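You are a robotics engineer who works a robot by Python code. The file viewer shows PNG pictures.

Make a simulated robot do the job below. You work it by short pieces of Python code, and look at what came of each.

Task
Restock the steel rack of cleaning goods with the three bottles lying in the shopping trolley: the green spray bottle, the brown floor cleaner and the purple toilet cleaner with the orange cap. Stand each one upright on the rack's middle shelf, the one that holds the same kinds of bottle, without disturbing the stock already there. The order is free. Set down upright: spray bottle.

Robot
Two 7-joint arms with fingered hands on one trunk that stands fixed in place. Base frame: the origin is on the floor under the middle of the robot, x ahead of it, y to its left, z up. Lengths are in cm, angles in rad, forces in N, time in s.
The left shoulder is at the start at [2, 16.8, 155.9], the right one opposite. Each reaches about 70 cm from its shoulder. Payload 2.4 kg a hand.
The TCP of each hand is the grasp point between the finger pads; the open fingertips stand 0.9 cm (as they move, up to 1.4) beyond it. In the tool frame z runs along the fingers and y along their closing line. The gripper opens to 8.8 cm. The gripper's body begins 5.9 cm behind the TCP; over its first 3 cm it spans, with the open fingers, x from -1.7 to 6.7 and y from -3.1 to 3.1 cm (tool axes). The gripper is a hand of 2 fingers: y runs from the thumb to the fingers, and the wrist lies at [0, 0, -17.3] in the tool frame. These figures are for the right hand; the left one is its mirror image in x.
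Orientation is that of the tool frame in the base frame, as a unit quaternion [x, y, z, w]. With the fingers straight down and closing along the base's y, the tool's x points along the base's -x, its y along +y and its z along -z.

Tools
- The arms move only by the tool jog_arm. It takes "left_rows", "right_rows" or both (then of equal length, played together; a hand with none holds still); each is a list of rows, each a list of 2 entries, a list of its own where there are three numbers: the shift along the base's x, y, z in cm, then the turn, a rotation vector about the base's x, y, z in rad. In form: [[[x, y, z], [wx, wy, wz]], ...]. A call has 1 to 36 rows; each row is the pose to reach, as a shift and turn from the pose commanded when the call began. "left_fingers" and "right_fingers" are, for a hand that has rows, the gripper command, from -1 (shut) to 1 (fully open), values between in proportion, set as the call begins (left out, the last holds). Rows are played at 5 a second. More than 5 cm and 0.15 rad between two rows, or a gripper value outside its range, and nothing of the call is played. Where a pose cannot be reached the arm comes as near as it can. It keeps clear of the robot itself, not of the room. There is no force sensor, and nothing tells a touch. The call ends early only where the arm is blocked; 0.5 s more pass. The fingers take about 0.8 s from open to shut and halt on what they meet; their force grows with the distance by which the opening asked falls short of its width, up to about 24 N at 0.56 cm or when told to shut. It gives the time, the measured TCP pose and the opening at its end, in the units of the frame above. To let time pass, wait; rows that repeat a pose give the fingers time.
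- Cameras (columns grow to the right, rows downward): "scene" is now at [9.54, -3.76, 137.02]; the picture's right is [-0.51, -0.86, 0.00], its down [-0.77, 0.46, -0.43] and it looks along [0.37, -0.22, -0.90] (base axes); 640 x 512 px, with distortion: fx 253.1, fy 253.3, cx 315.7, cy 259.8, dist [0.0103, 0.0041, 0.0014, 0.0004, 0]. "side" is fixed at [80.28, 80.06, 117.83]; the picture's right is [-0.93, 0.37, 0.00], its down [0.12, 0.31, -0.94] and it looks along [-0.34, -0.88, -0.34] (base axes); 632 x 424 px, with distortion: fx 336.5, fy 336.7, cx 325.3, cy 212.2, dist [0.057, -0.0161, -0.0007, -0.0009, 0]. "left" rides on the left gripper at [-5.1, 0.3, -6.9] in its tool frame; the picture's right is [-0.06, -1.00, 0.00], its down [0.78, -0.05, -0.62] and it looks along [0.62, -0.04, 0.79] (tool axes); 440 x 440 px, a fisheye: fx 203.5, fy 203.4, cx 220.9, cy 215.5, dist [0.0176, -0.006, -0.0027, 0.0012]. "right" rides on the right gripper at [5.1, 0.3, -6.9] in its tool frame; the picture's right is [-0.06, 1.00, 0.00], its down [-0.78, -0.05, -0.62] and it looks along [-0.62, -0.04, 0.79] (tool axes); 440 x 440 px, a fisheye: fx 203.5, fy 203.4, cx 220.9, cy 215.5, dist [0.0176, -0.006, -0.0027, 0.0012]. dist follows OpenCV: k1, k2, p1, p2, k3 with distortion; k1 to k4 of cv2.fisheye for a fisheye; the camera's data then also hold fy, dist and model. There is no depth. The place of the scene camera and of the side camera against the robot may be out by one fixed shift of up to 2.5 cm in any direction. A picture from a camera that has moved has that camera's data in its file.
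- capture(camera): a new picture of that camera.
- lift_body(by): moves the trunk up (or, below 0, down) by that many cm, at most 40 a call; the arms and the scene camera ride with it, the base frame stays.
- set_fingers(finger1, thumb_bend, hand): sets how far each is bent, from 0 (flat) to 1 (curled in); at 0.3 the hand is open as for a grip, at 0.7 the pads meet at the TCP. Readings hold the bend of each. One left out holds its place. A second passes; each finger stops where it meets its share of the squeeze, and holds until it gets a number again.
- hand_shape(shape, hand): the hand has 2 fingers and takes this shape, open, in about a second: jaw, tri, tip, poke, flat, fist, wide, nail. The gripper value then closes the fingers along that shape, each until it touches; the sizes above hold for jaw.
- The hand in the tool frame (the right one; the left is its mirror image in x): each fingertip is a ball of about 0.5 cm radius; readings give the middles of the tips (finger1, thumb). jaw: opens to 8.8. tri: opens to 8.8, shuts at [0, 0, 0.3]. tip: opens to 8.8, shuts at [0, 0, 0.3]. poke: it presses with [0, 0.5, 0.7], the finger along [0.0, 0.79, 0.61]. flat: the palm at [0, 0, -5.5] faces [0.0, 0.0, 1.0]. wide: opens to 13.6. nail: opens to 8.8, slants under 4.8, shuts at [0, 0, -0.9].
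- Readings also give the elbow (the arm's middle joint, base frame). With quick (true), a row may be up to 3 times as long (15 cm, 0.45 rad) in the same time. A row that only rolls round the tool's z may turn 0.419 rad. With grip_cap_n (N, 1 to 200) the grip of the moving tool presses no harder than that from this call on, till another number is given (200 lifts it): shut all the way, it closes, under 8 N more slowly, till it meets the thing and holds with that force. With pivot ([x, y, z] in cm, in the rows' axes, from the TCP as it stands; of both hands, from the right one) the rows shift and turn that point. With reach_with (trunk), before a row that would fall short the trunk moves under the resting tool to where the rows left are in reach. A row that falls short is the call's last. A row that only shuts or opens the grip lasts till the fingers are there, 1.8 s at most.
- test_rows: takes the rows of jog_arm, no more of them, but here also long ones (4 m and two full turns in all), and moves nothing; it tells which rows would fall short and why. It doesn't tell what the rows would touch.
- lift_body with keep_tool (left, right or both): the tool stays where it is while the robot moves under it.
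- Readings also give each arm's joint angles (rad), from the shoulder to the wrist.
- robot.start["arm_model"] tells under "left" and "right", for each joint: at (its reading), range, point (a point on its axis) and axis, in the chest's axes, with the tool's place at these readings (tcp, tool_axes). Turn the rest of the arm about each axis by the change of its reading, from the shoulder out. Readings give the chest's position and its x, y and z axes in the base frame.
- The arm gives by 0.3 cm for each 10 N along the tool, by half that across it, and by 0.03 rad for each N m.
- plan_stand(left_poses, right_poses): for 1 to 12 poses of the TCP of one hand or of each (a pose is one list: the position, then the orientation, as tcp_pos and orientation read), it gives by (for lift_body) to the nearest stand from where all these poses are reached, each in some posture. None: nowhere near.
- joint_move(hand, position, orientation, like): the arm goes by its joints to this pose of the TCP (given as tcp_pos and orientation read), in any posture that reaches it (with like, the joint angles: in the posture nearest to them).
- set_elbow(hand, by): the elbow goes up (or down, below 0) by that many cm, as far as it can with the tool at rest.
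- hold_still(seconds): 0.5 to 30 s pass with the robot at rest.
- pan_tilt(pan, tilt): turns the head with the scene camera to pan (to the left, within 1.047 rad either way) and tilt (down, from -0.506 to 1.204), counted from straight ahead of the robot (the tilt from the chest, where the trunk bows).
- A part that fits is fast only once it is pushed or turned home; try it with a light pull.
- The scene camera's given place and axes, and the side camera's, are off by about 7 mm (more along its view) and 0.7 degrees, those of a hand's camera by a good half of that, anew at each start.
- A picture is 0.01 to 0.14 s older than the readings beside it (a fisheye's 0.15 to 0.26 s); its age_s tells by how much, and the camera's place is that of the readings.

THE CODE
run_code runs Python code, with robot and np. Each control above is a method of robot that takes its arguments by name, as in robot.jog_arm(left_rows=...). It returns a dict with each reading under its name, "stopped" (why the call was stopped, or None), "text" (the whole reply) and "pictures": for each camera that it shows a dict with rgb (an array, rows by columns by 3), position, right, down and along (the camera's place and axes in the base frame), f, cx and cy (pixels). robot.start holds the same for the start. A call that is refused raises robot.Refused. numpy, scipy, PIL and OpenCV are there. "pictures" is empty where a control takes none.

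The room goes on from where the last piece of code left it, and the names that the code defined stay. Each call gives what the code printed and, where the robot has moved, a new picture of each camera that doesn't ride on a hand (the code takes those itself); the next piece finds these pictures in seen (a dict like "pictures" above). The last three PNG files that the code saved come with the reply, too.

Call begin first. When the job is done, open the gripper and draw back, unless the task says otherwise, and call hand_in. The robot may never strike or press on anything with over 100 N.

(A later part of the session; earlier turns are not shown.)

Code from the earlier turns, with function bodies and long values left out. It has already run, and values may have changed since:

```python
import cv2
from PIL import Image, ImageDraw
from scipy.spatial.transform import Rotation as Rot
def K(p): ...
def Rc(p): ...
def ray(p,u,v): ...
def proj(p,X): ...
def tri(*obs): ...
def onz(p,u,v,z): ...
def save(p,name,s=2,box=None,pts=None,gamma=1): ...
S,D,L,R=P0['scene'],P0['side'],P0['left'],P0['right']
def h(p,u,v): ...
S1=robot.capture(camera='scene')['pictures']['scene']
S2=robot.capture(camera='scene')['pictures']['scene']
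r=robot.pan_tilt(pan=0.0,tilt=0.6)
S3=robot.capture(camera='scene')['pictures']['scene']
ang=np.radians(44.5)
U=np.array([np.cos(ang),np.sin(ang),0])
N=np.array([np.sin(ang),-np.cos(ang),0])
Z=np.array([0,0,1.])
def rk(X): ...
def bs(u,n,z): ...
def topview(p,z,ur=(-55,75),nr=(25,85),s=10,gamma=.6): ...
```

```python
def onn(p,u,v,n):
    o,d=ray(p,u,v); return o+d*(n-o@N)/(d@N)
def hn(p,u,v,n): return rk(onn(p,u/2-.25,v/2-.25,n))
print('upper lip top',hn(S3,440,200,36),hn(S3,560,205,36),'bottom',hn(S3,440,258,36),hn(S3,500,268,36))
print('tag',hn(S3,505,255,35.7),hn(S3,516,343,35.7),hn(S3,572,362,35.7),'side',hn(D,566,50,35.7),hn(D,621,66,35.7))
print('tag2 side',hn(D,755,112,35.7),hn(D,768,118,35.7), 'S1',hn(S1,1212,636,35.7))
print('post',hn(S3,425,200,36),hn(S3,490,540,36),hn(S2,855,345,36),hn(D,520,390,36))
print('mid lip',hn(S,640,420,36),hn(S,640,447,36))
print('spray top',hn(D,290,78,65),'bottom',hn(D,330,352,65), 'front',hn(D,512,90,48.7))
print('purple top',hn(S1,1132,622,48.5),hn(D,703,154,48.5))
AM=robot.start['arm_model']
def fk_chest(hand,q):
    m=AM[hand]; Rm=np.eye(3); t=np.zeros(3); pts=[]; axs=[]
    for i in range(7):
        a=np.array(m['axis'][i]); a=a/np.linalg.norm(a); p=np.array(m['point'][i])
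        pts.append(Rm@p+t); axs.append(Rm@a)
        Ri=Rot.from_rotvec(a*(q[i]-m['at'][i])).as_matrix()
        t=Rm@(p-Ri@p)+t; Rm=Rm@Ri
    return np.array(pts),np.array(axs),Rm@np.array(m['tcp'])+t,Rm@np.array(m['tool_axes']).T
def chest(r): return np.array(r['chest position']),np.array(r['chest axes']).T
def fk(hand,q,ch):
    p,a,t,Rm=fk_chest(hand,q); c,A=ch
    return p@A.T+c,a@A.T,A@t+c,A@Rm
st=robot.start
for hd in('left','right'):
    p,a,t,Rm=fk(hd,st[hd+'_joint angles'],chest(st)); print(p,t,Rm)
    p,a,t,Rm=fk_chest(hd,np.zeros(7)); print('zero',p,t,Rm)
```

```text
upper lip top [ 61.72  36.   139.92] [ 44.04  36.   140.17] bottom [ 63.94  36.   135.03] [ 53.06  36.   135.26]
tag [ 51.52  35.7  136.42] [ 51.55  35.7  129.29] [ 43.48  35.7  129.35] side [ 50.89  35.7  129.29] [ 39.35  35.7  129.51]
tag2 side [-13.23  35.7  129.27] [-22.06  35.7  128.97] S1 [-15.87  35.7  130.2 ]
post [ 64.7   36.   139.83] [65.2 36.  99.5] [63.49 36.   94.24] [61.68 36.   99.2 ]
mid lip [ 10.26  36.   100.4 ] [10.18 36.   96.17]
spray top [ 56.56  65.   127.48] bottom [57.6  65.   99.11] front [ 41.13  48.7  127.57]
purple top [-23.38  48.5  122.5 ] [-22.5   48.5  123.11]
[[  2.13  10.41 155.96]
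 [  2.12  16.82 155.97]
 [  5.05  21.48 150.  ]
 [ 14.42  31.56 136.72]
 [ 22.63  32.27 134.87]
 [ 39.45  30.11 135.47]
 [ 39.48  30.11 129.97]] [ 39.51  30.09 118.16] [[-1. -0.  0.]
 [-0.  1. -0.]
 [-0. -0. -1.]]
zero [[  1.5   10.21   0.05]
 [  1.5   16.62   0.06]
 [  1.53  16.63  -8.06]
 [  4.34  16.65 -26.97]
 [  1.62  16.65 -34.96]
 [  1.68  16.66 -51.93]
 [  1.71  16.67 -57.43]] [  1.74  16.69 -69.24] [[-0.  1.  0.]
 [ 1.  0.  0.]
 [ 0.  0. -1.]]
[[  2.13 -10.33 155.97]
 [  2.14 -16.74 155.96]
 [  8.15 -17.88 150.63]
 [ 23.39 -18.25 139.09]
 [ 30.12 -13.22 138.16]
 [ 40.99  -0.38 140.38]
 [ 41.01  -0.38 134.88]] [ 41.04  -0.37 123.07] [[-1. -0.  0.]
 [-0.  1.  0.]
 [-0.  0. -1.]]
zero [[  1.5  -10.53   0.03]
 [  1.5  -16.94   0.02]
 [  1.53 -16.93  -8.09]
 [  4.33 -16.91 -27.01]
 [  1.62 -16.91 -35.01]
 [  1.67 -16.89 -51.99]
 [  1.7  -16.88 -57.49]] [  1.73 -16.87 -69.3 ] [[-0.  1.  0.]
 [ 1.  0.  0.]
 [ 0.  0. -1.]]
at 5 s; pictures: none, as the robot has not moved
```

```python
from scipy.optimize import least_squares
def segd(P,a,b):
    a=np.array(a,float);b=np.array(b,float); t=np.clip((P-a)@(b-a)/((b-a)@(b-a)),0,1); return np.linalg.norm(P-a-t[:,None]*(b-a),axis=1)
def boxd(Q,lo,hi):
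    lo=np.array(lo);hi=np.array(hi); d=np.maximum(lo-Q,Q-hi); return np.linalg.norm(np.maximum(d,0),axis=1)+np.minimum(d.max(1),0)
BOX={'mid':([-47,36,94.5],[190,80,99.3]),'upper':([-47,36,135],[190,80,140]),'bags':([-47,40,140],[64,80,175]),'low':([-47,36,45],[190,80,64]),
 'tagU1':([39,35.3,129.2],[52,36.2,140]),'tagU2':([-26,35.3,129.2],[-12,36.2,140]),'tagM':([-30,35.3,88.5],[50,36.2,99]),
 'postL':([63.5,35.3,0],[74,40.5,200]),'postR':([-48,35.3,0],[-41,40.5,200]),
 'spray1':([39.8,46,99],[49.3,51.5,127.6]),'spray2':([39.8,62,99],[64,68,127.6]),'brown1':([8.8,44.6,99],[15.6,51.4,120.2]),'brown2':([8.8,58.5,99],[29,65.5,120.2]),
 'purp1':([-28.5,46,99],[-18.5,51,123]),'purp2':([-28.5,61.2,99],[-3.5,66.5,123])}
RIM=np.array([[-5.2,31.2,95.9],[48.5,-3,82.3],[69.9,23.2,82.1],[26.7,71.1,95.6]])
FLO=np.array([[11,28.5,57],[43,7,58],[60,28,58],[33,55.5,57]])
def wallpts():
    o=[]
    for i in range(4):
        j=(i+1)%4
        for s in np.linspace(0,1,40):
            for t in np.linspace(0,1,18): o.append((RIM[i]*(1-s)+RIM[j]*s)*(1-t)+(FLO[i]*(1-s)+FLO[j]*s)*t)
    for a,b in [(RIM[0],[-11.5,36,104.3]),(RIM[3],[20.5,77.3,104]),([-11.5,36,104.3],[20.5,77.3,104])]:
        for s in np.linspace(0,1,30): o.append(np.array(a)*(1-s)+np.array(b)*s)
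    return np.array(o)
from scipy.spatial import cKDTree
TW=wallpts(); TT=cKDTree(TW)
def spheres(hand,q,ch,fing=5.0):
    p,a,t,Rm=fk(hand,q,ch); P=[];r=[];nm=[]
    def add(x,rr,n): P.append(x);r.append(rr);nm.append(n)
    for s in np.linspace(0,1,7): add(p[1]*(1-s)+p[3]*s,6,'upper')
    for s in np.linspace(0.15,1,7): add(p[3]*(1-s)+p[5]*s,5.2-0.7*s,'fore')
    m=-1 if hand=='left' else 1
    for x,rr,n in [([0,0,-13],3.8,'hand'),([0,0,-8.5],3.4,'hand'),([5.6*m,0,-7.6],1.8,'cam'),([-5.5*m,0,-9],3,'box'),([0,fing,0],.9,'f'),([0,-fing,0],.9,'f'),([0,fing*.9,-3],1.2,'f'),([0,-fing*.9,-3],1.2,'f')]:
        add(t+Rm@np.array(x),rr,n)
    return np.array(P),np.array(r),nm
def envd(P,skip=()):
    Q=rk(P); D_={k:boxd(Q,*b) for k,b in BOX.items() if k not in skip}
    if 'trolley' not in skip: D_['trolley']=TT.query(P)[0]-0.6
    return D_
def clear(hand,q,ch,extra=None,skip=(),fing=5.0):
    P,r,nm=spheres(hand,q,ch,fing)
    if extra is not None:
        _,_,t,Rm=fk(hand,q,ch); P=np.vstack([P,extra[:,:3]@Rm.T+t]); r=np.r_[r,extra[:,3]]; nm=nm+['obj']*len(extra)
    best=(99,'','')
    for k,d in envd(P,skip).items():
        i=np.argmin(d-r)
        if d[i]-r[i]<best[0]: best=(round(float(d[i]-r[i]),1),k,nm[i])
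    return best
def ik(hand,pos,Rm,ch,q0,w=0.02,elbow=None,we=0.02,margin=0.05):
    rg=np.array(AM[hand]['range']); lo=rg[:,0]+margin; hi=rg[:,1]-margin; q0=np.clip(np.array(q0,float),lo+1e-4,hi-1e-4)
    def f(q):
        p,a,t,R_=fk(hand,q,ch); e=[t-pos,20*Rot.from_matrix(R_@Rm.T).as_rotvec(),w*(q-q0)]
        if elbow is not None: e.append(we*(p[3]-elbow))
        return np.concatenate(e)
    s=least_squares(f,q0,bounds=(lo,hi),max_nfev=60); return s.x,float(np.linalg.norm(s.fun[:6]))
cur=robot.hold_still(seconds=0.5)
ch=chest(cur); q0=np.array(cur['right_joint angles'])
for qg in ([-0.7,0.35,-0.3,0.9,-1.5,0.3,1.5],[-0.6,0.3,-0.9,1.3,-2.0,1.2,2.0]):
  for s in np.linspace(0,1,11):
    q=q0*(1-s)+np.array(qg)*s; p,a,t,Rm=fk('right',q,ch); print(round(s,1),p[3],p[5],t,clear('right',q,ch))
for p,n in ((S2,'s2'),(D,'d')): save(p,n+'.png',2,pts=TW[::3])
```

```text
0.0 [ 23.38 -18.26 139.09] [ 40.97  -0.37 140.35] [ 40.99  -0.41 123.04] (0.6, 'upper', 'upper')
0.1 [ 20.62 -18.94 136.16] [ 39.69  -2.67 134.58] [ 37.53   0.41 117.69] (1.8, 'upper', 'fore')
0.2 [ 17.44 -19.62 133.69] [ 37.35  -5.08 128.87] [ 33.76   0.92 113.03] (3.9, 'upper', 'upper')
0.3 [ 13.93 -20.31 131.74] [ 33.93  -7.6  123.42] [ 29.84   0.94 108.93] (6.2, 'upper', 'upper')
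0.4 [ 10.16 -21.01 130.35] [ 29.47 -10.2  118.46] [ 25.76   0.29 105.21] (8.0, 'tagU2', 'upper')
0.5 [  6.23 -21.71 129.56] [ 24.05 -12.86 114.23] [ 21.41  -1.15 101.75] (9.1, 'tagM', 'box')
0.6 [  2.24 -22.41 129.38] [ 17.82 -15.56 110.91] [16.59 -3.49 98.56] (9.2, 'tagM', 'box')
0.7 [ -1.72 -23.12 129.83] [ 10.94 -18.28 108.68] [11.08 -6.77 95.75] (10.7, 'tagM', 'box')
0.8 [ -5.54 -23.83 130.87] [  3.64 -21.   107.66] [  4.69 -10.94  93.61] (12.9, 'tagM', 'box')
0.9 [ -9.14 -24.54 132.49] [ -3.84 -23.69 107.95] [ -2.63 -15.92  92.53] (15.2, 'tagM', 'box')
1.0 [-12.42 -25.25 134.64] [-11.24 -26.35 109.58] [-10.77 -21.54  92.95] (17.8, 'tagM', 'box')
0.0 [ 23.38 -18.26 139.09] [ 40.97  -0.37 140.35] [ 40.99  -0.41 123.04] (0.6, 'upper', 'upper')
0.1 [ 20.73 -18.71 136.24] [ 38.61  -1.11 134.9 ] [ 36.24  -0.11 117.78] (2.1, 'upper', 'upper')
0.2 [ 17.69 -19.15 133.81] [ 35.47  -1.86 129.82] [ 30.82   0.18 113.27] (4.0, 'upper', 'upper')
0.3 [ 14.34 -19.6  131.85] [ 31.63  -2.62 125.22] [ 24.86   0.46 109.59] (6.4, 'upper', 'upper')
0.4 [ 10.75 -20.04 130.4 ] [ 27.14  -3.37 121.19] [ 18.48   0.72 106.77] (8.6, 'tagU2', 'upper')
0.5 [  6.99 -20.48 129.49] [ 22.09  -4.13 117.84] [ 11.83   0.95 104.86] (10.0, 'tagU2', 'upper')
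0.6 [  3.15 -20.92 129.13] [ 16.6   -4.9  115.23] [  5.02   1.15 103.87] (12.2, 'tagU2', 'upper')
0.7 [ -0.69 -21.36 129.33] [ 10.77  -5.66 113.42] [ -1.82   1.31 103.79] (14.5, 'tagU2', 'upper')
0.8 [ -4.45 -21.8  130.08] [  4.72  -6.43 112.46] [ -8.55   1.42 104.6 ] (16.5, 'tagU2', 'upper')
0.9 [ -8.05 -22.24 131.37] [ -1.43  -7.21 112.37] [-15.09   1.49 106.25] (17.8, 'tagU2', 'upper')
1.0 [-11.42 -22.68 133.16] [ -7.54  -7.98 113.17] [-21.32   1.5  108.71] (18.9, 'tagU2', 'upper')
at 5 s; pictures: scene, side, s2.png, d.png
```

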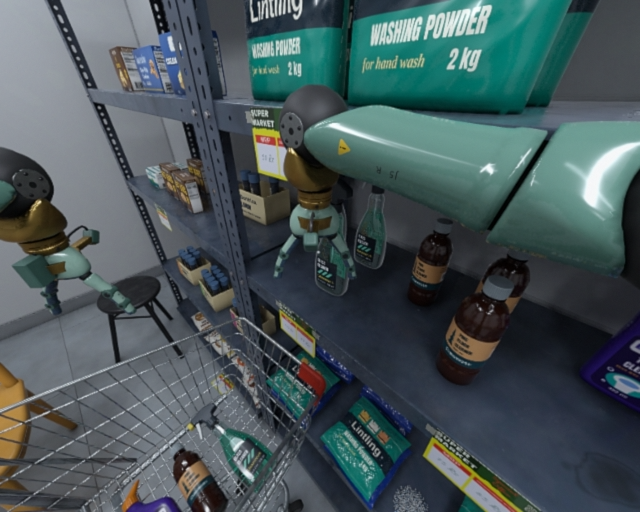

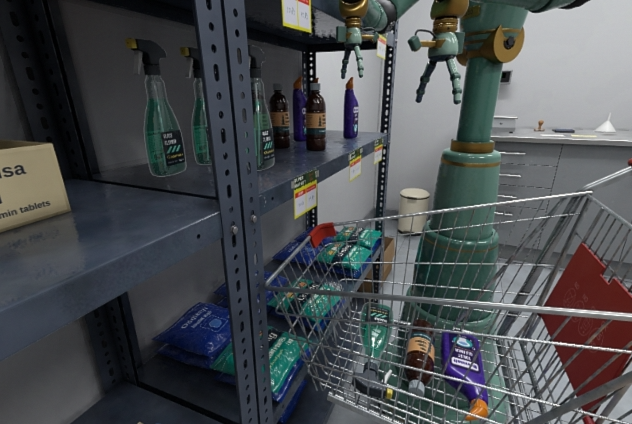

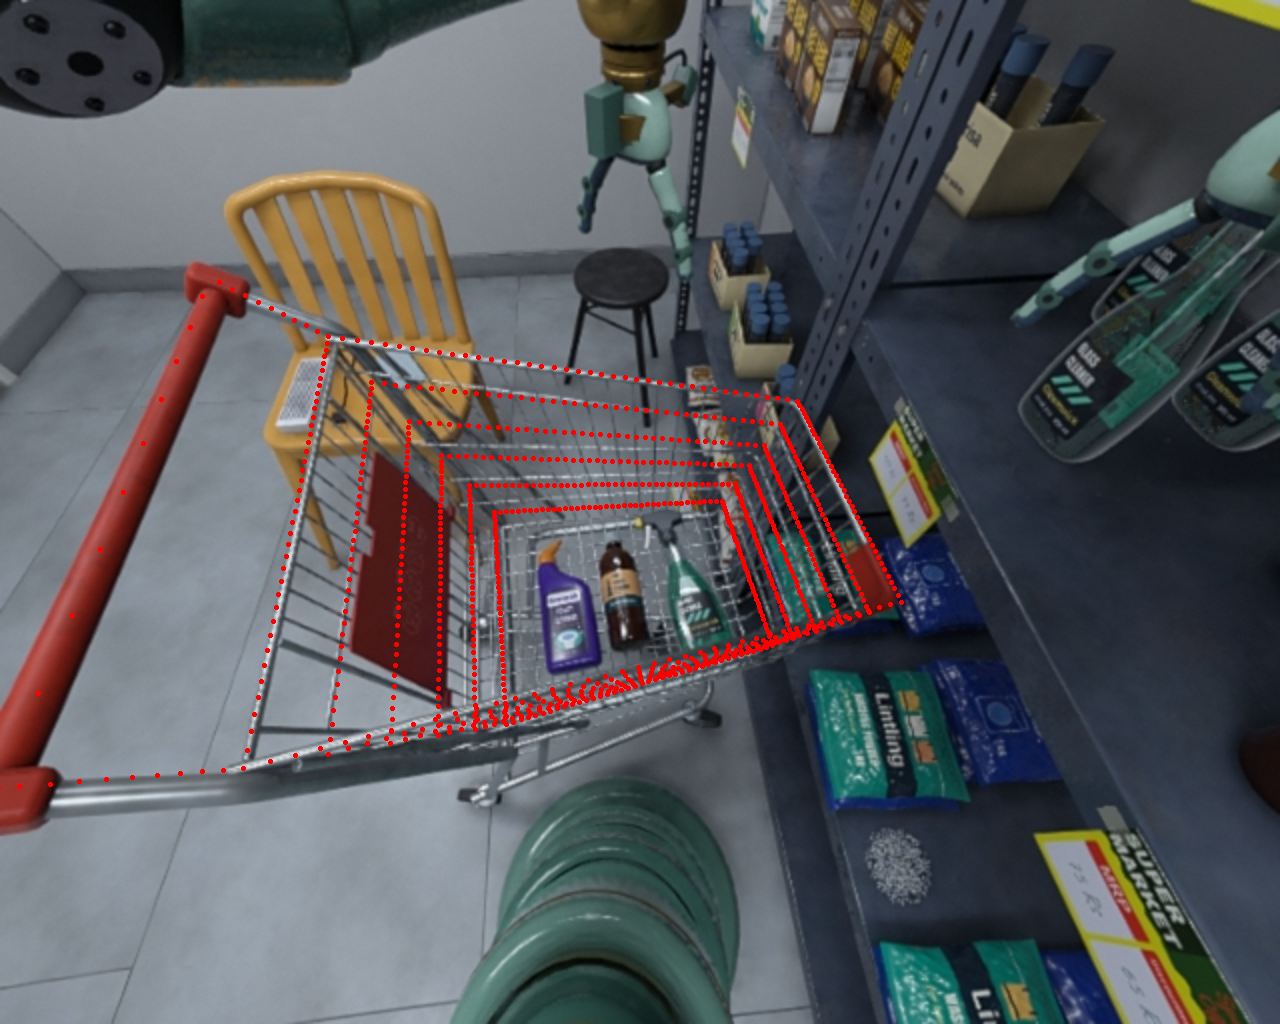

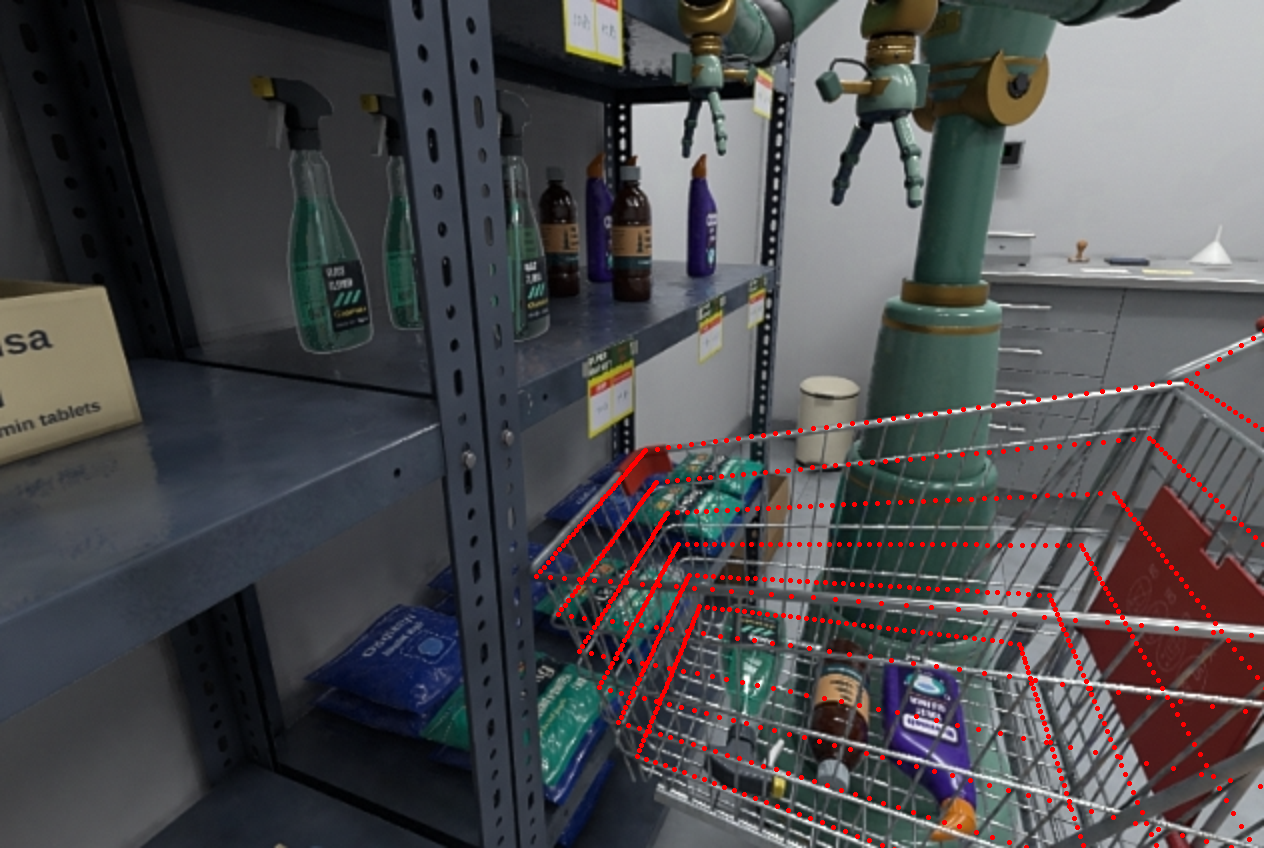

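```python
def trunkd(P,ch):
    rr=np.interp(P[:,2],[0,20,40,72,76,97,101,125],[19,19,15,13,11,9.5,6,7]); return np.hypot(P[:,0],P[:,1])-rr
def selfclear(hand,q,ch,extra=None):
    P,r,nm=spheres(hand,q,ch); P=P[5:]; r=r[5:]
    if extra is not None:
        _,_,t,Rm=fk(hand,q,ch); P=np.vstack([P,extra[:,:3]@Rm.T+t]); r=np.r_[r,extra[:,3]]
    c,A=ch
    d=np.where(P[:,2]<c[2]-25,trunkd(P,ch),99); d2=segd(P,c-A[:,2]*28,c+A[:,2]*0)-10
    return round(float((np.minimum(d,d2)-r).min()),1)
def showpath(hand,qa,qb,ch,n=11,extra=None):
    for s in np.linspace(0,1,n):
        q=np.array(qa)*(1-s)+np.array(qb)*s; p,a,t,Rm=fk(hand,q,ch); print(round(s,1),p[3],p[5],t,clear(hand,q,ch,extra),selfclear(hand,q,ch,extra))
qm=np.array([0.2,0.25,-0.55,1.3,-1.9,0.5,1.9]); qg=np.array([-0.7,0.45,0.1,0.8,-1.5,0.,1.5])
showpath('right',q0,qm,ch); print(); showpath('right',qm,qg,ch)
```

```text
0.0 [ 23.38 -18.26 139.09] [ 40.97  -0.37 140.35] [ 40.99  -0.41 123.04] (0.6, 'upper', 'upper') 10.5
0.1 [ 22.3  -18.62 137.85] [ 40.6   -1.42 138.52] [ 40.41   1.09 121.4 ] (1.1, 'upper', 'upper') 10.1
0.2 [ 21.15 -18.99 136.67] [ 40.11  -2.52 136.68] [ 39.95   2.42 120.09] (1.6, 'upper', 'fore') 9.6
0.3 [ 19.91 -19.36 135.58] [ 39.5   -3.66 134.82] [ 39.64   3.51 119.06] (1.2, 'upper', 'fore') 9.2
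0.4 [ 18.61 -19.74 134.56] [ 38.77  -4.83 132.97] [ 39.51   4.27 118.26] (1.3, 'upper', 'fore') 8.7
0.5 [ 17.25 -20.11 133.63] [ 37.9   -6.04 131.12] [ 39.56   4.65 117.61] (1.9, 'upper', 'fore') 8.3
0.6 [ 15.83 -20.5  132.79] [ 36.9   -7.28 129.3 ] [ 39.78   4.59 117.04] (3.0, 'upper', 'fore') 7.9
0.7 [ 14.35 -20.88 132.04] [ 35.77  -8.55 127.52] [ 40.11   4.05 116.48] (4.3, 'upper', 'fore') 7.5
0.8 [ 12.84 -21.26 131.39] [ 34.5   -9.85 125.79] [ 40.5    3.   115.87] (5.5, 'upper', 'fore') 7.2
0.9 [ 11.28 -21.65 130.85] [ 33.1  -11.18 124.12] [ 40.87   1.44 115.18] (6.6, 'upper', 'fore') 6.9
1.0 [  9.69 -22.04 130.4 ] [ 31.56 -12.53 122.53] [ 41.13  -0.64 114.36] (7.2, 'tagU2', 'upper') 6.7

0.0 [  9.69 -22.04 130.4 ] [ 31.56 -12.53 122.53] [ 41.13  -0.64 114.36] (7.2, 'tagU2', 'upper') 6.7
0.1 [  7.43 -22.72 129.99] [ 28.92 -15.26 119.33] [ 39.09  -4.62 110.23] (5.4, 'brown1', 'box') 6.7
0.2 [  5.15 -23.4  129.79] [ 25.75 -18.01 116.47] [ 36.31  -8.82 106.28] (3.7, 'tagM', 'f') 6.8
0.3 [  2.87 -24.08 129.81] [ 22.12 -20.78 114.01] [ 32.77 -13.22 102.65] (2.2, 'tagM', 'f') 7.1
0.4 [  0.6  -24.76 130.04] [ 18.08 -23.54 112.04] [ 28.51 -17.77  99.49] (2.3, 'tagM', 'f') 7.6
0.5 [ -1.62 -25.44 130.49] [ 13.71 -26.26 110.61] [ 23.59 -22.4   96.93] (1.2, 'tagM', 'f') 8.2
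0.6 [ -3.79 -26.11 131.15] [  9.09 -28.92 109.76] [ 18.09 -27.08  95.09] (1.1, 'tagM', 'f') 9.0
0.7 [ -5.86 -26.78 132.01] [  4.32 -31.51 109.54] [ 12.12 -31.74  94.08] (1.6, 'tagM', 'f') 9.8
0.8 [ -7.84 -27.44 133.06] [ -0.52 -33.99 109.94] [  5.81 -36.31  93.99] (2.5, 'tagM', 'f') 10.7
0.9 [ -9.69 -28.1  134.29] [ -5.33 -36.37 110.97] [ -0.69 -40.74  94.88] (3.6, 'tagM', 'f') 11.7
1.0 [-11.4  -28.75 135.68] [-10.02 -38.61 112.62] [ -7.23 -44.97  96.76] (4.9, 'postR', 'box') 12.6
at 5 s; pictures: none, as the robot has not moved
```

```python
import time
def pathscore(hand,qs,ch,n=9,extra=None,skip0=0):
    m=99
    for k,(a,b) in enumerate(zip(qs[:-1],qs[1:])):
        for s in np.linspace(0,1,n):
            q=a*(1-s)+b*s
            c=clear(hand,q,ch,extra)[0]+(skip0*(1-s) if k==0 else 0)
            m=min(m,c,selfclear(hand,q,ch,extra)+1)
    return m
rng=np.random.default_rng(0); t0=time.time()
qg=np.array([-0.8,0.4,-0.1,0.7,-1.5,0.,1.5]); qm=np.array([0.0,0.25,-0.5,1.0,-1.9,1.0,2.0])
best=pathscore('right',[q0,qm,qg],ch,skip0=7)
for i in range(200):
    c=qm+rng.normal(0,.12,7); s=pathscore('right',[q0,c,qg],ch,skip0=7)
    if s>best: best,qm=s,c
print(best,qm,time.time()-t0)
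showpath('right',q0,qm,ch); print(); showpath('right',qm,qg,ch)
```

```text
7.6 [-0.17  0.35 -0.53  1.66 -1.88  0.72  2.33] 4.2081968784332275
0.0 [ 23.38 -18.26 139.09] [ 40.97  -0.37 140.35] [ 40.99  -0.41 123.04] (0.6, 'upper', 'upper') 10.5
0.1 [ 21.61 -18.9  137.13] [ 39.67  -1.46 137.75] [ 38.9    1.03 120.64] (1.4, 'upper', 'upper') 9.8
0.2 [ 19.64 -19.55 135.37] [ 38.18  -2.6  135.27] [ 36.83   2.3  118.72] (2.3, 'upper', 'upper') 9.1
0.3 [ 17.51 -20.2  133.82] [ 36.51  -3.8  132.92] [ 34.85   3.35 117.25] (3.4, 'upper', 'upper') 8.5
0.4 [ 15.23 -20.85 132.5 ] [ 34.67  -5.04 130.73] [ 33.03   4.11 116.13] (4.7, 'upper', 'fore') 7.9
0.5 [ 12.83 -21.5  131.44] [ 32.66  -6.33 128.7 ] [ 31.39   4.56 115.31] (6.2, 'upper', 'fore') 7.4
0.6 [ 10.34 -22.16 130.63] [ 30.49  -7.64 126.86] [ 29.93   4.65 114.69] (6.8, 'tagU2', 'upper') 7.0
0.7 [  7.79 -22.81 130.08] [ 28.19  -8.98 125.23] [ 28.64   4.36 114.21] (7.7, 'tagU2', 'upper') 6.9
0.8 [  5.21 -23.46 129.81] [ 25.77 -10.35 123.81] [ 27.48   3.69 113.82] (8.9, 'tagU2', 'upper') 6.9
0.9 [  2.62 -24.11 129.81] [ 23.25 -11.72 122.63] [ 26.41   2.63 113.47] (10.2, 'tagU2', 'fore') 7.0
1.0 [  0.07 -24.77 130.08] [ 20.67 -13.09 121.69] [ 25.37   1.21 113.14] (10.9, 'tagU2', 'fore') 6.8

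0.0 [  0.07 -24.77 130.08] [ 20.67 -13.09 121.69] [ 25.37   1.21 113.14] (10.9, 'tagU2', 'fore') 6.8
0.1 [ -1.48 -24.99 130.32] [ 18.46 -15.12 118.65] [ 23.98  -1.77 109.12] (11.3, 'tagU2', 'fore') 7.2
0.2 [ -3.02 -25.21 130.65] [ 15.71 -17.27 115.92] [ 21.85  -5.13 105.21] (10.2, 'tagM', 'box') 7.8
0.3 [ -4.53 -25.43 131.09] [ 12.47 -19.48 113.58] [ 18.93  -8.81 101.57] (8.3, 'tagM', 'box') 7.9
0.4 [ -6.01 -25.66 131.61] [  8.79 -21.73 111.7 ] [ 15.22 -12.77  98.36] (7.5, 'tagM', 'box') 7.5
0.5 [ -7.45 -25.88 132.23] [  4.72 -23.98 110.34] [ 10.75 -16.94  95.72] (7.6, 'tagM', 'box') 8.3
0.6 [ -8.85 -26.11 132.93] [  0.35 -26.19 109.56] [  5.58 -21.24  93.82] (8.5, 'tagM', 'box') 9.9
0.7 [-10.2  -26.34 133.72] [ -4.24 -28.31 109.41] [ -0.2  -25.59  92.79] (9.8, 'tagM', 'box') 10.4
0.8 [-11.5  -26.56 134.6 ] [ -8.96 -30.32 109.9 ] [ -6.46 -29.9   92.77] (11.6, 'tagM', 'box') 11.0
0.9 [-12.74 -26.79 135.55] [-13.72 -32.18 111.04] [-13.04 -34.06  93.85] (14.2, 'postR', 'box') 11.5
1.0 [-13.92 -27.02 136.59] [-18.41 -33.85 112.84] [-19.75 -37.98  96.08] (15.2, 'postR', 'box') 12.1
at 5 s; pictures: none, as the robot has not moved
```

```python
def brief(r,hands=('left','right')):
    print('t',r['clock'],'stopped',r['stopped'],'chest',r['chest position'],'pitch %.3f'%np.arcsin(r['chest axes'][2][0]),r['trunk travel left (down, up)'])
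    for hd in hands:
        print(' ',hd,r[hd+'_tcp_pos'],r[hd+'_orientation'],'gap',r[hd+'_finger_gap'],'q',r[hd+'_joint angles'],'el',r[hd+'_elbow'],clear(hd,r[hd+'_joint angles'],chest(r)))
def jm(hand,q):
    global cur
    p,a,t,Rm=fk(hand,q,chest(cur))
    cur=robot.joint_move(hand=hand,position=[float(x) for x in t],orientation=[float(x) for x in Rot.from_matrix(Rm).as_quat()],like=[float(x) for x in q])
    brief(cur,(hand,)); return cur
RQ_mid=qm.copy(); RQ_park=qg.copy()
r=jm('right',qm); print(r['text'][:300])
```

```text
t 7.9 stopped None chest [0.37, 0.09, 155.86] pitch 0.002 [-78.8, 6.2]
  right [25.31, 1.31, 113.18] [0.347, 0.793, 0.499, -0.049] gap 8.81 q [-0.182, 0.34, -0.508, 1.674, -1.897, 0.735, 2.334] el [0.07, -24.28, 130.09] (11.2, 'tagU2', 'fore')
clock: 7.9
left_tcp_pos: [39.64, 30.14, 117.95]
left_orientation: [0.0, 1.0, 0.0, 0.0]
left_finger_gap: 8.78
left_shape: jaw
left_bend: [0.3, 0.3]
left_fingertips: [[0.05, 4.91, 0.24], [0.04, -4.97, 0.22]]
left_joint angles: [0.461, 0.607, -0.36, 1.299, 0.689, -1.6, 1.696]
left_elbow: [14.49, 31.48,
at 8 s; pictures: scene, side
```

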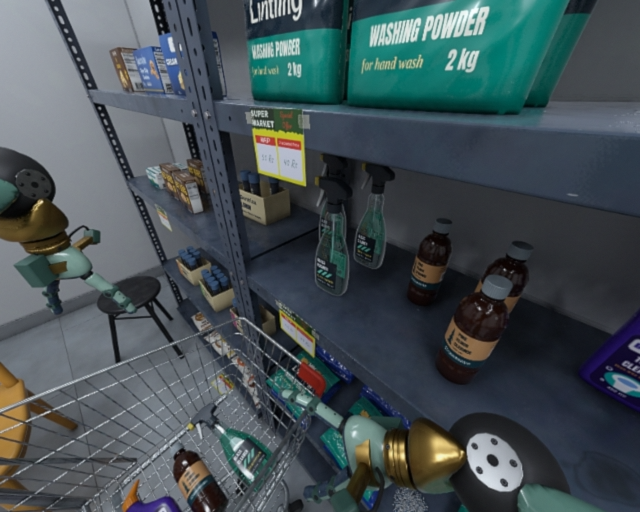

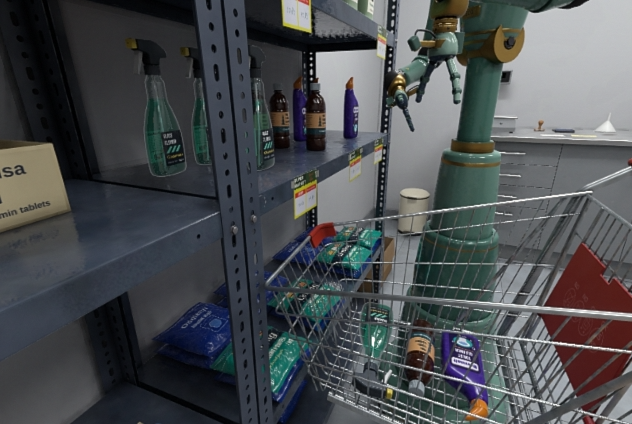

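```python
def cap(c): return robot.capture(camera=c)['pictures'][c]
robot.pan_tilt(pan=-1.047,tilt=1.0); S4=cap('scene'); save(S4,'a.png',2,gamma=.8)
robot.pan_tilt(pan=-0.75,tilt=0.5); S5=cap('scene'); save(S5,'b.png',2,gamma=.7)
```

```text
at 11 s; pictures: scene, side, a.png, b.png
```

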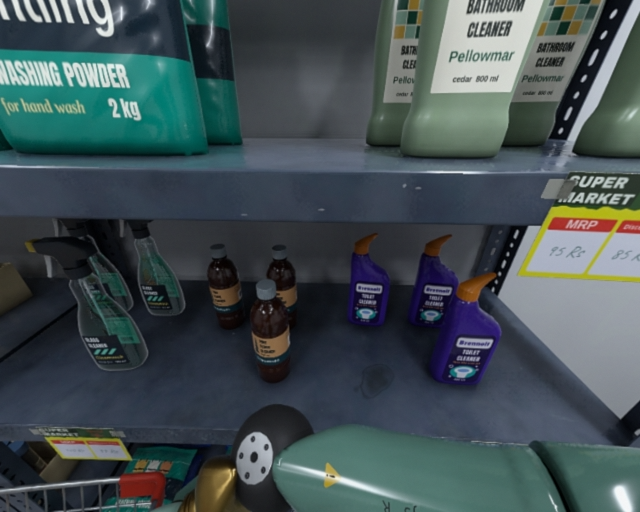

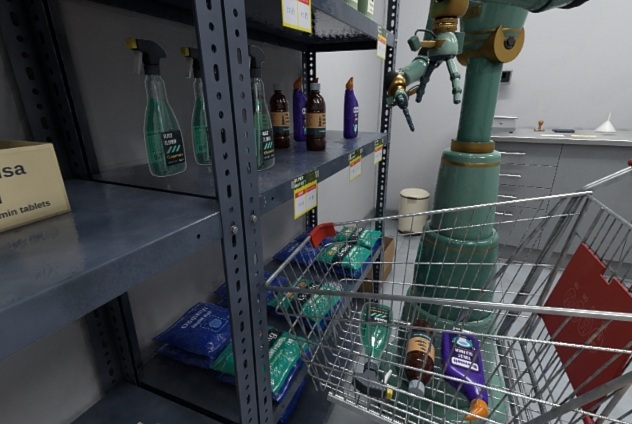

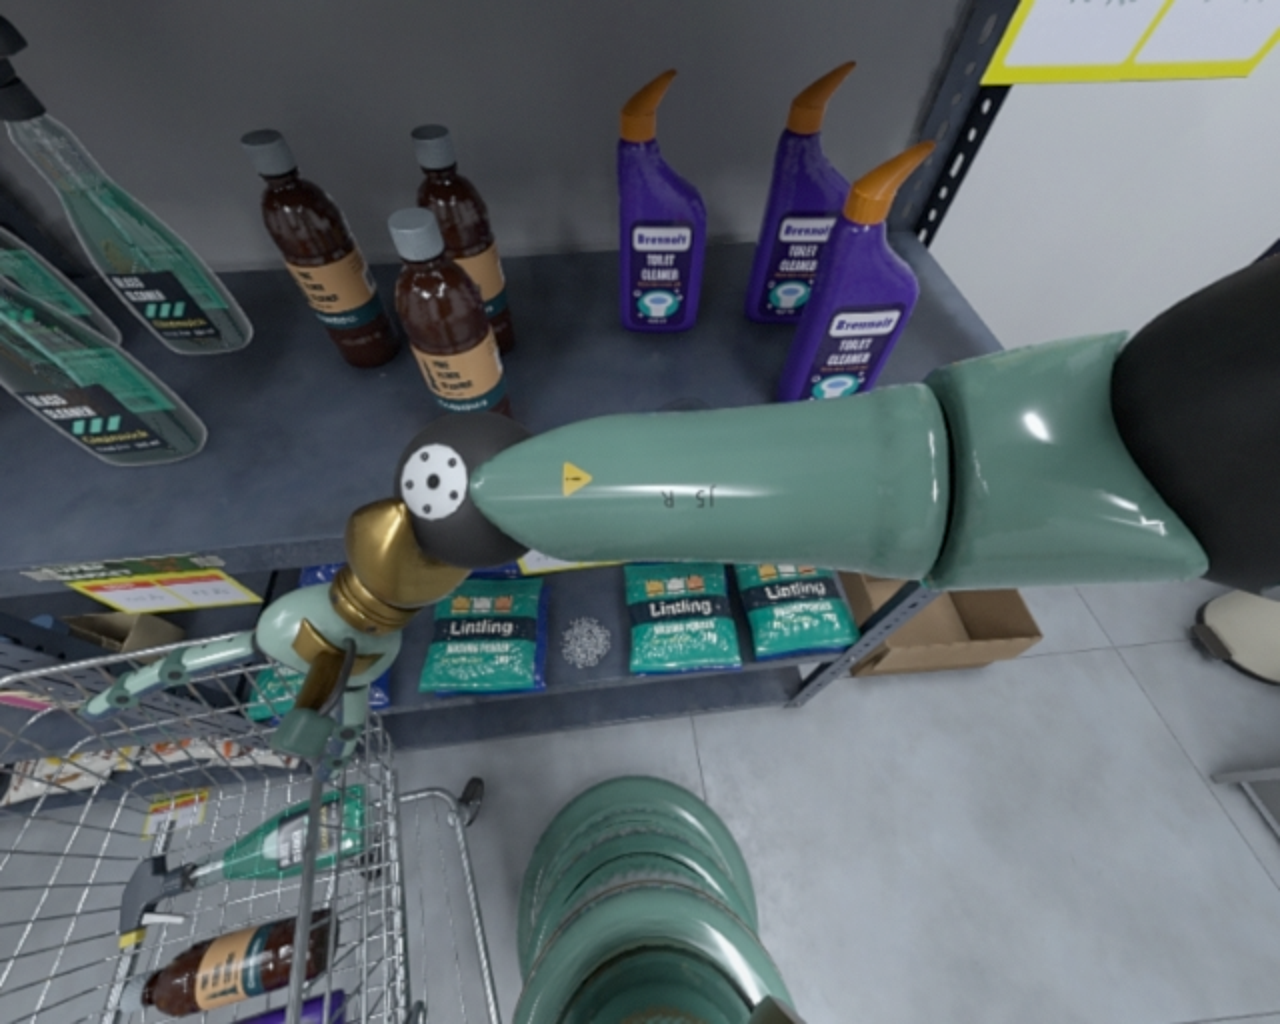

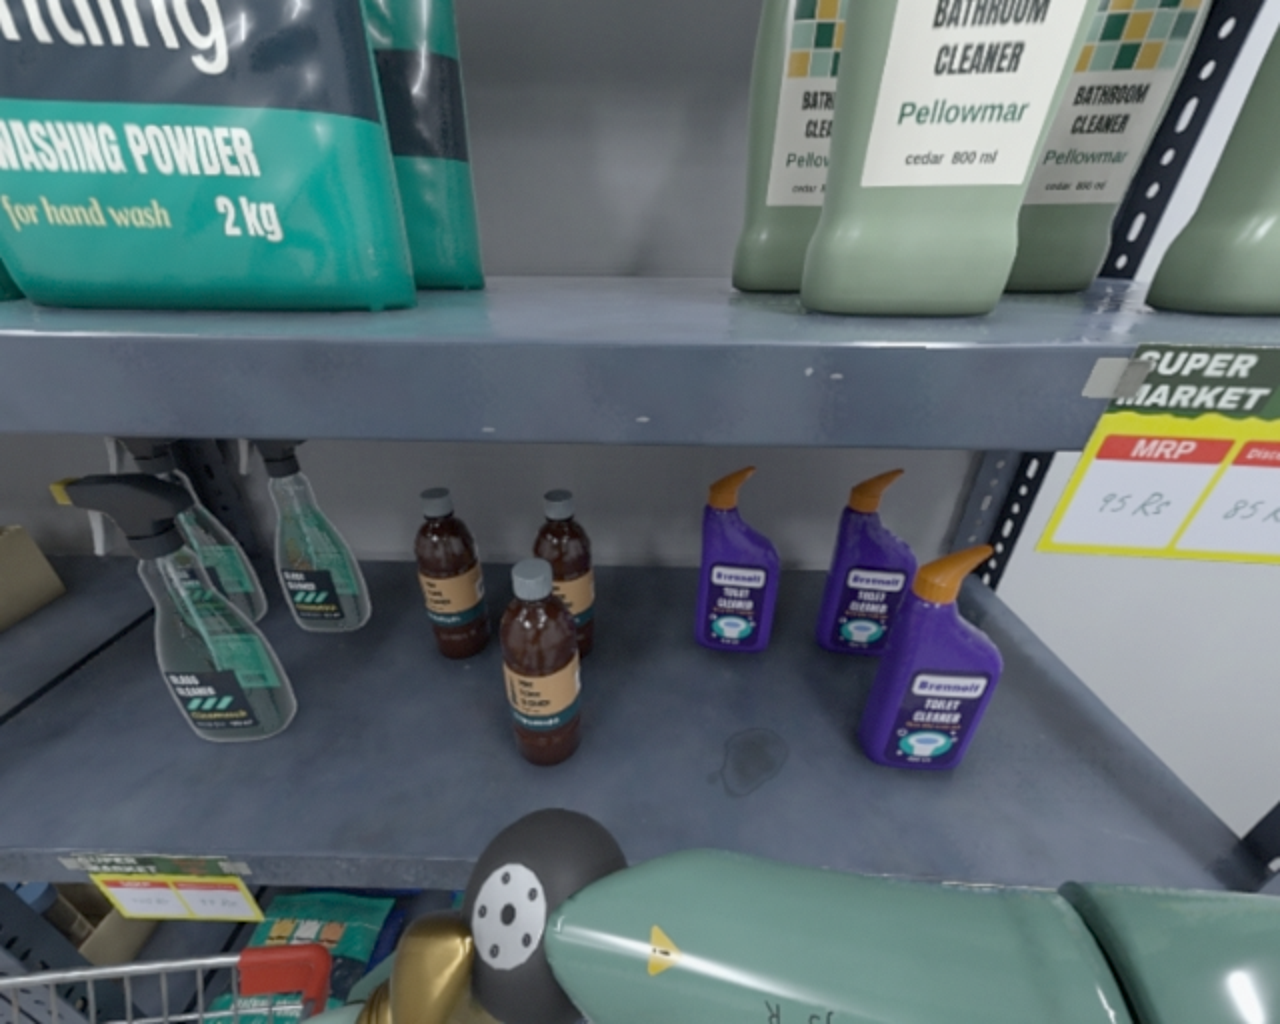

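```python
print('cabinet',onz(S4,607,388,0),'bin',onz(S4,600,320,5))
r=jm('right',RQ_park)
def quat(Rm): return [float(x) for x in Rot.from_matrix(Rm).as_quat()]
def Rdown(az,tilt=0.):
    # left hand; bottle's cap direction at azimuth az (deg) = tool -x ; tilt>0: fingers lean toward the cap
    a=np.array([np.cos(np.radians(az)),np.sin(np.radians(az)),0]); t=np.radians(tilt)
    z=-Z*np.cos(t)+a*np.sin(t); x=-(a*np.cos(t)+Z*np.sin(t)); return np.c_[x,np.cross(z,x),z]
def pose(p,Rm): return [float(x) for x in p]+quat(Rm)
for nm,p,Rm in [('brown',[36,27,60],Rdown(55)),('spray',[46,21,61],Rdown(55)),('purp',[27,33,60],Rdown(55)),
  ('shelf brown',bs(25.7,48,109),Rdown(-40,90)),('shelf spray',bs(59,48.7,110),Rdown(-20,90)),('shelf spray',bs(57,45,110),Rdown(-10,90))]:
    r=robot.plan_stand(left_poses=[pose(p,Rm)]); print(nm,r['text'])
```

```text
cabinet [ -91.83 -106.26    0.  ] bin [ -81.25 -138.48    5.  ]
t 12.7 stopped None chest [0.09, -0.05, 155.81] pitch 0.001 [-78.8, 6.2]
  right [-20.13, -38.1, 96.0] [0.57, 0.812, -0.12, 0.035] gap 8.81 q [-0.796, 0.34, 0.077, 0.677, -1.443, 0.073, 1.267] el [-14.22, -26.15, 136.09] (15.5, 'postR', 'box')
brown by: -60.0
spray by: -70.0
purp by: -50.0
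shelf brown by: -40.0
shelf spray by: None
shelf spray by: None
at 13 s; pictures: scene, side
```

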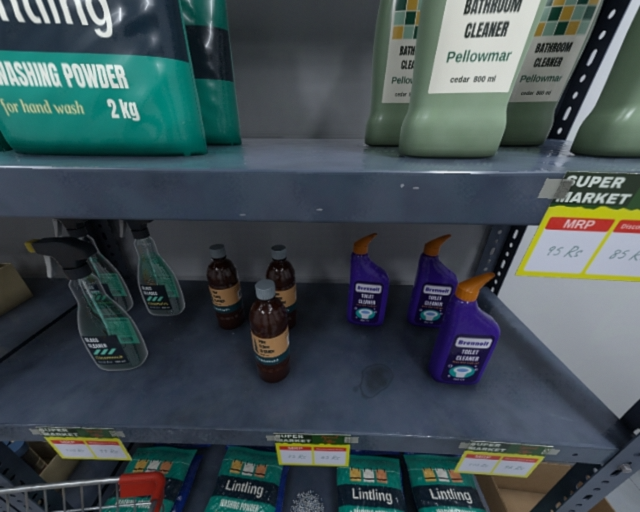

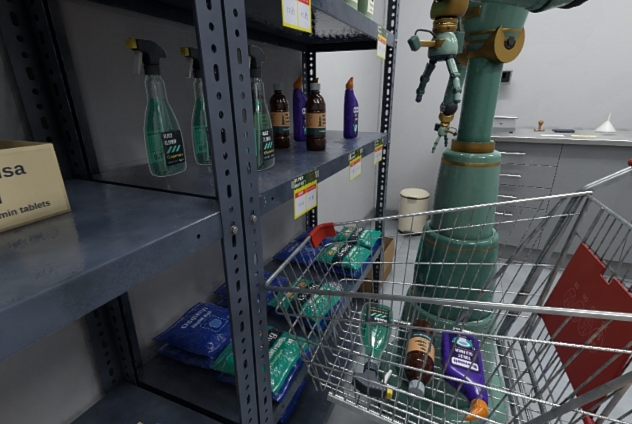

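```python
for z in (130,110,90,75,60):
    o=[]
    for x in (66,69,72,76,82,90):
        r=robot.plan_stand(left_poses=[pose([x,17,z],Rdown(0,90))]); o.append((x,r.get('by',r['text'])))
    print(z,o)
```

```text
130 [(66, -30.0), (69, -30.0), (72, None), (76, None), (82, None), (90, None)]
110 [(66, -50.0), (69, -50.0), (72, None), (76, None), (82, None), (90, None)]
90 [(66, -60.0), (69, -70.0), (72, -70.0), (76, None), (82, None), (90, None)]
75 [(66, -70.0), (69, -70.0), (72, -70.0), (76, None), (82, None), (90, None)]
60 [(66, -70.0), (69, -70.0), (72, None), (76, None), (82, None), (90, None)]
at 13 s; pictures: scene, side
```

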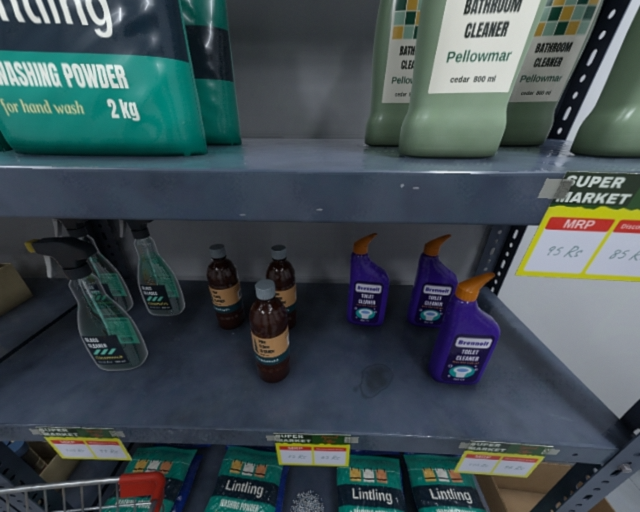

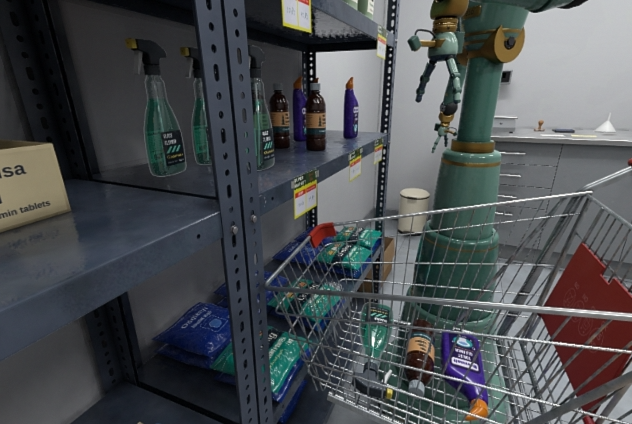

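```python
robot.pan_tilt(pan=0.65,tilt=1.0)
cur=robot.lift_body(by=-25); brief(cur)
L1=cap('left'); save(L1,'a.png',2.5); S6=cap('scene'); save(S6,'b.png',2)
```

```text
t 18.2 stopped None chest [0.72, 0.09, 130.96] pitch 0.022 [-53.8, 31.2]
  left [39.62, 30.02, 93.04] [-0.001, 1.0, 0.0, 0.0] gap 8.78 q [0.419, 0.452, -0.096, 1.328, 0.459, -1.71, 1.55] el [14.65, 28.4, 109.62] (12.3, 'trolley', 'upper')
  right [-20.13, -38.14, 71.05] [0.57, 0.812, -0.119, 0.036] gap 8.81 q [-0.771, 0.365, 0.0, 0.651, -0.833, 0.058, 0.73] el [-13.8, -26.34, 111.32] (15.3, 'postR', 'box')
at 18 s; pictures: scene, side, a.png, b.png
```

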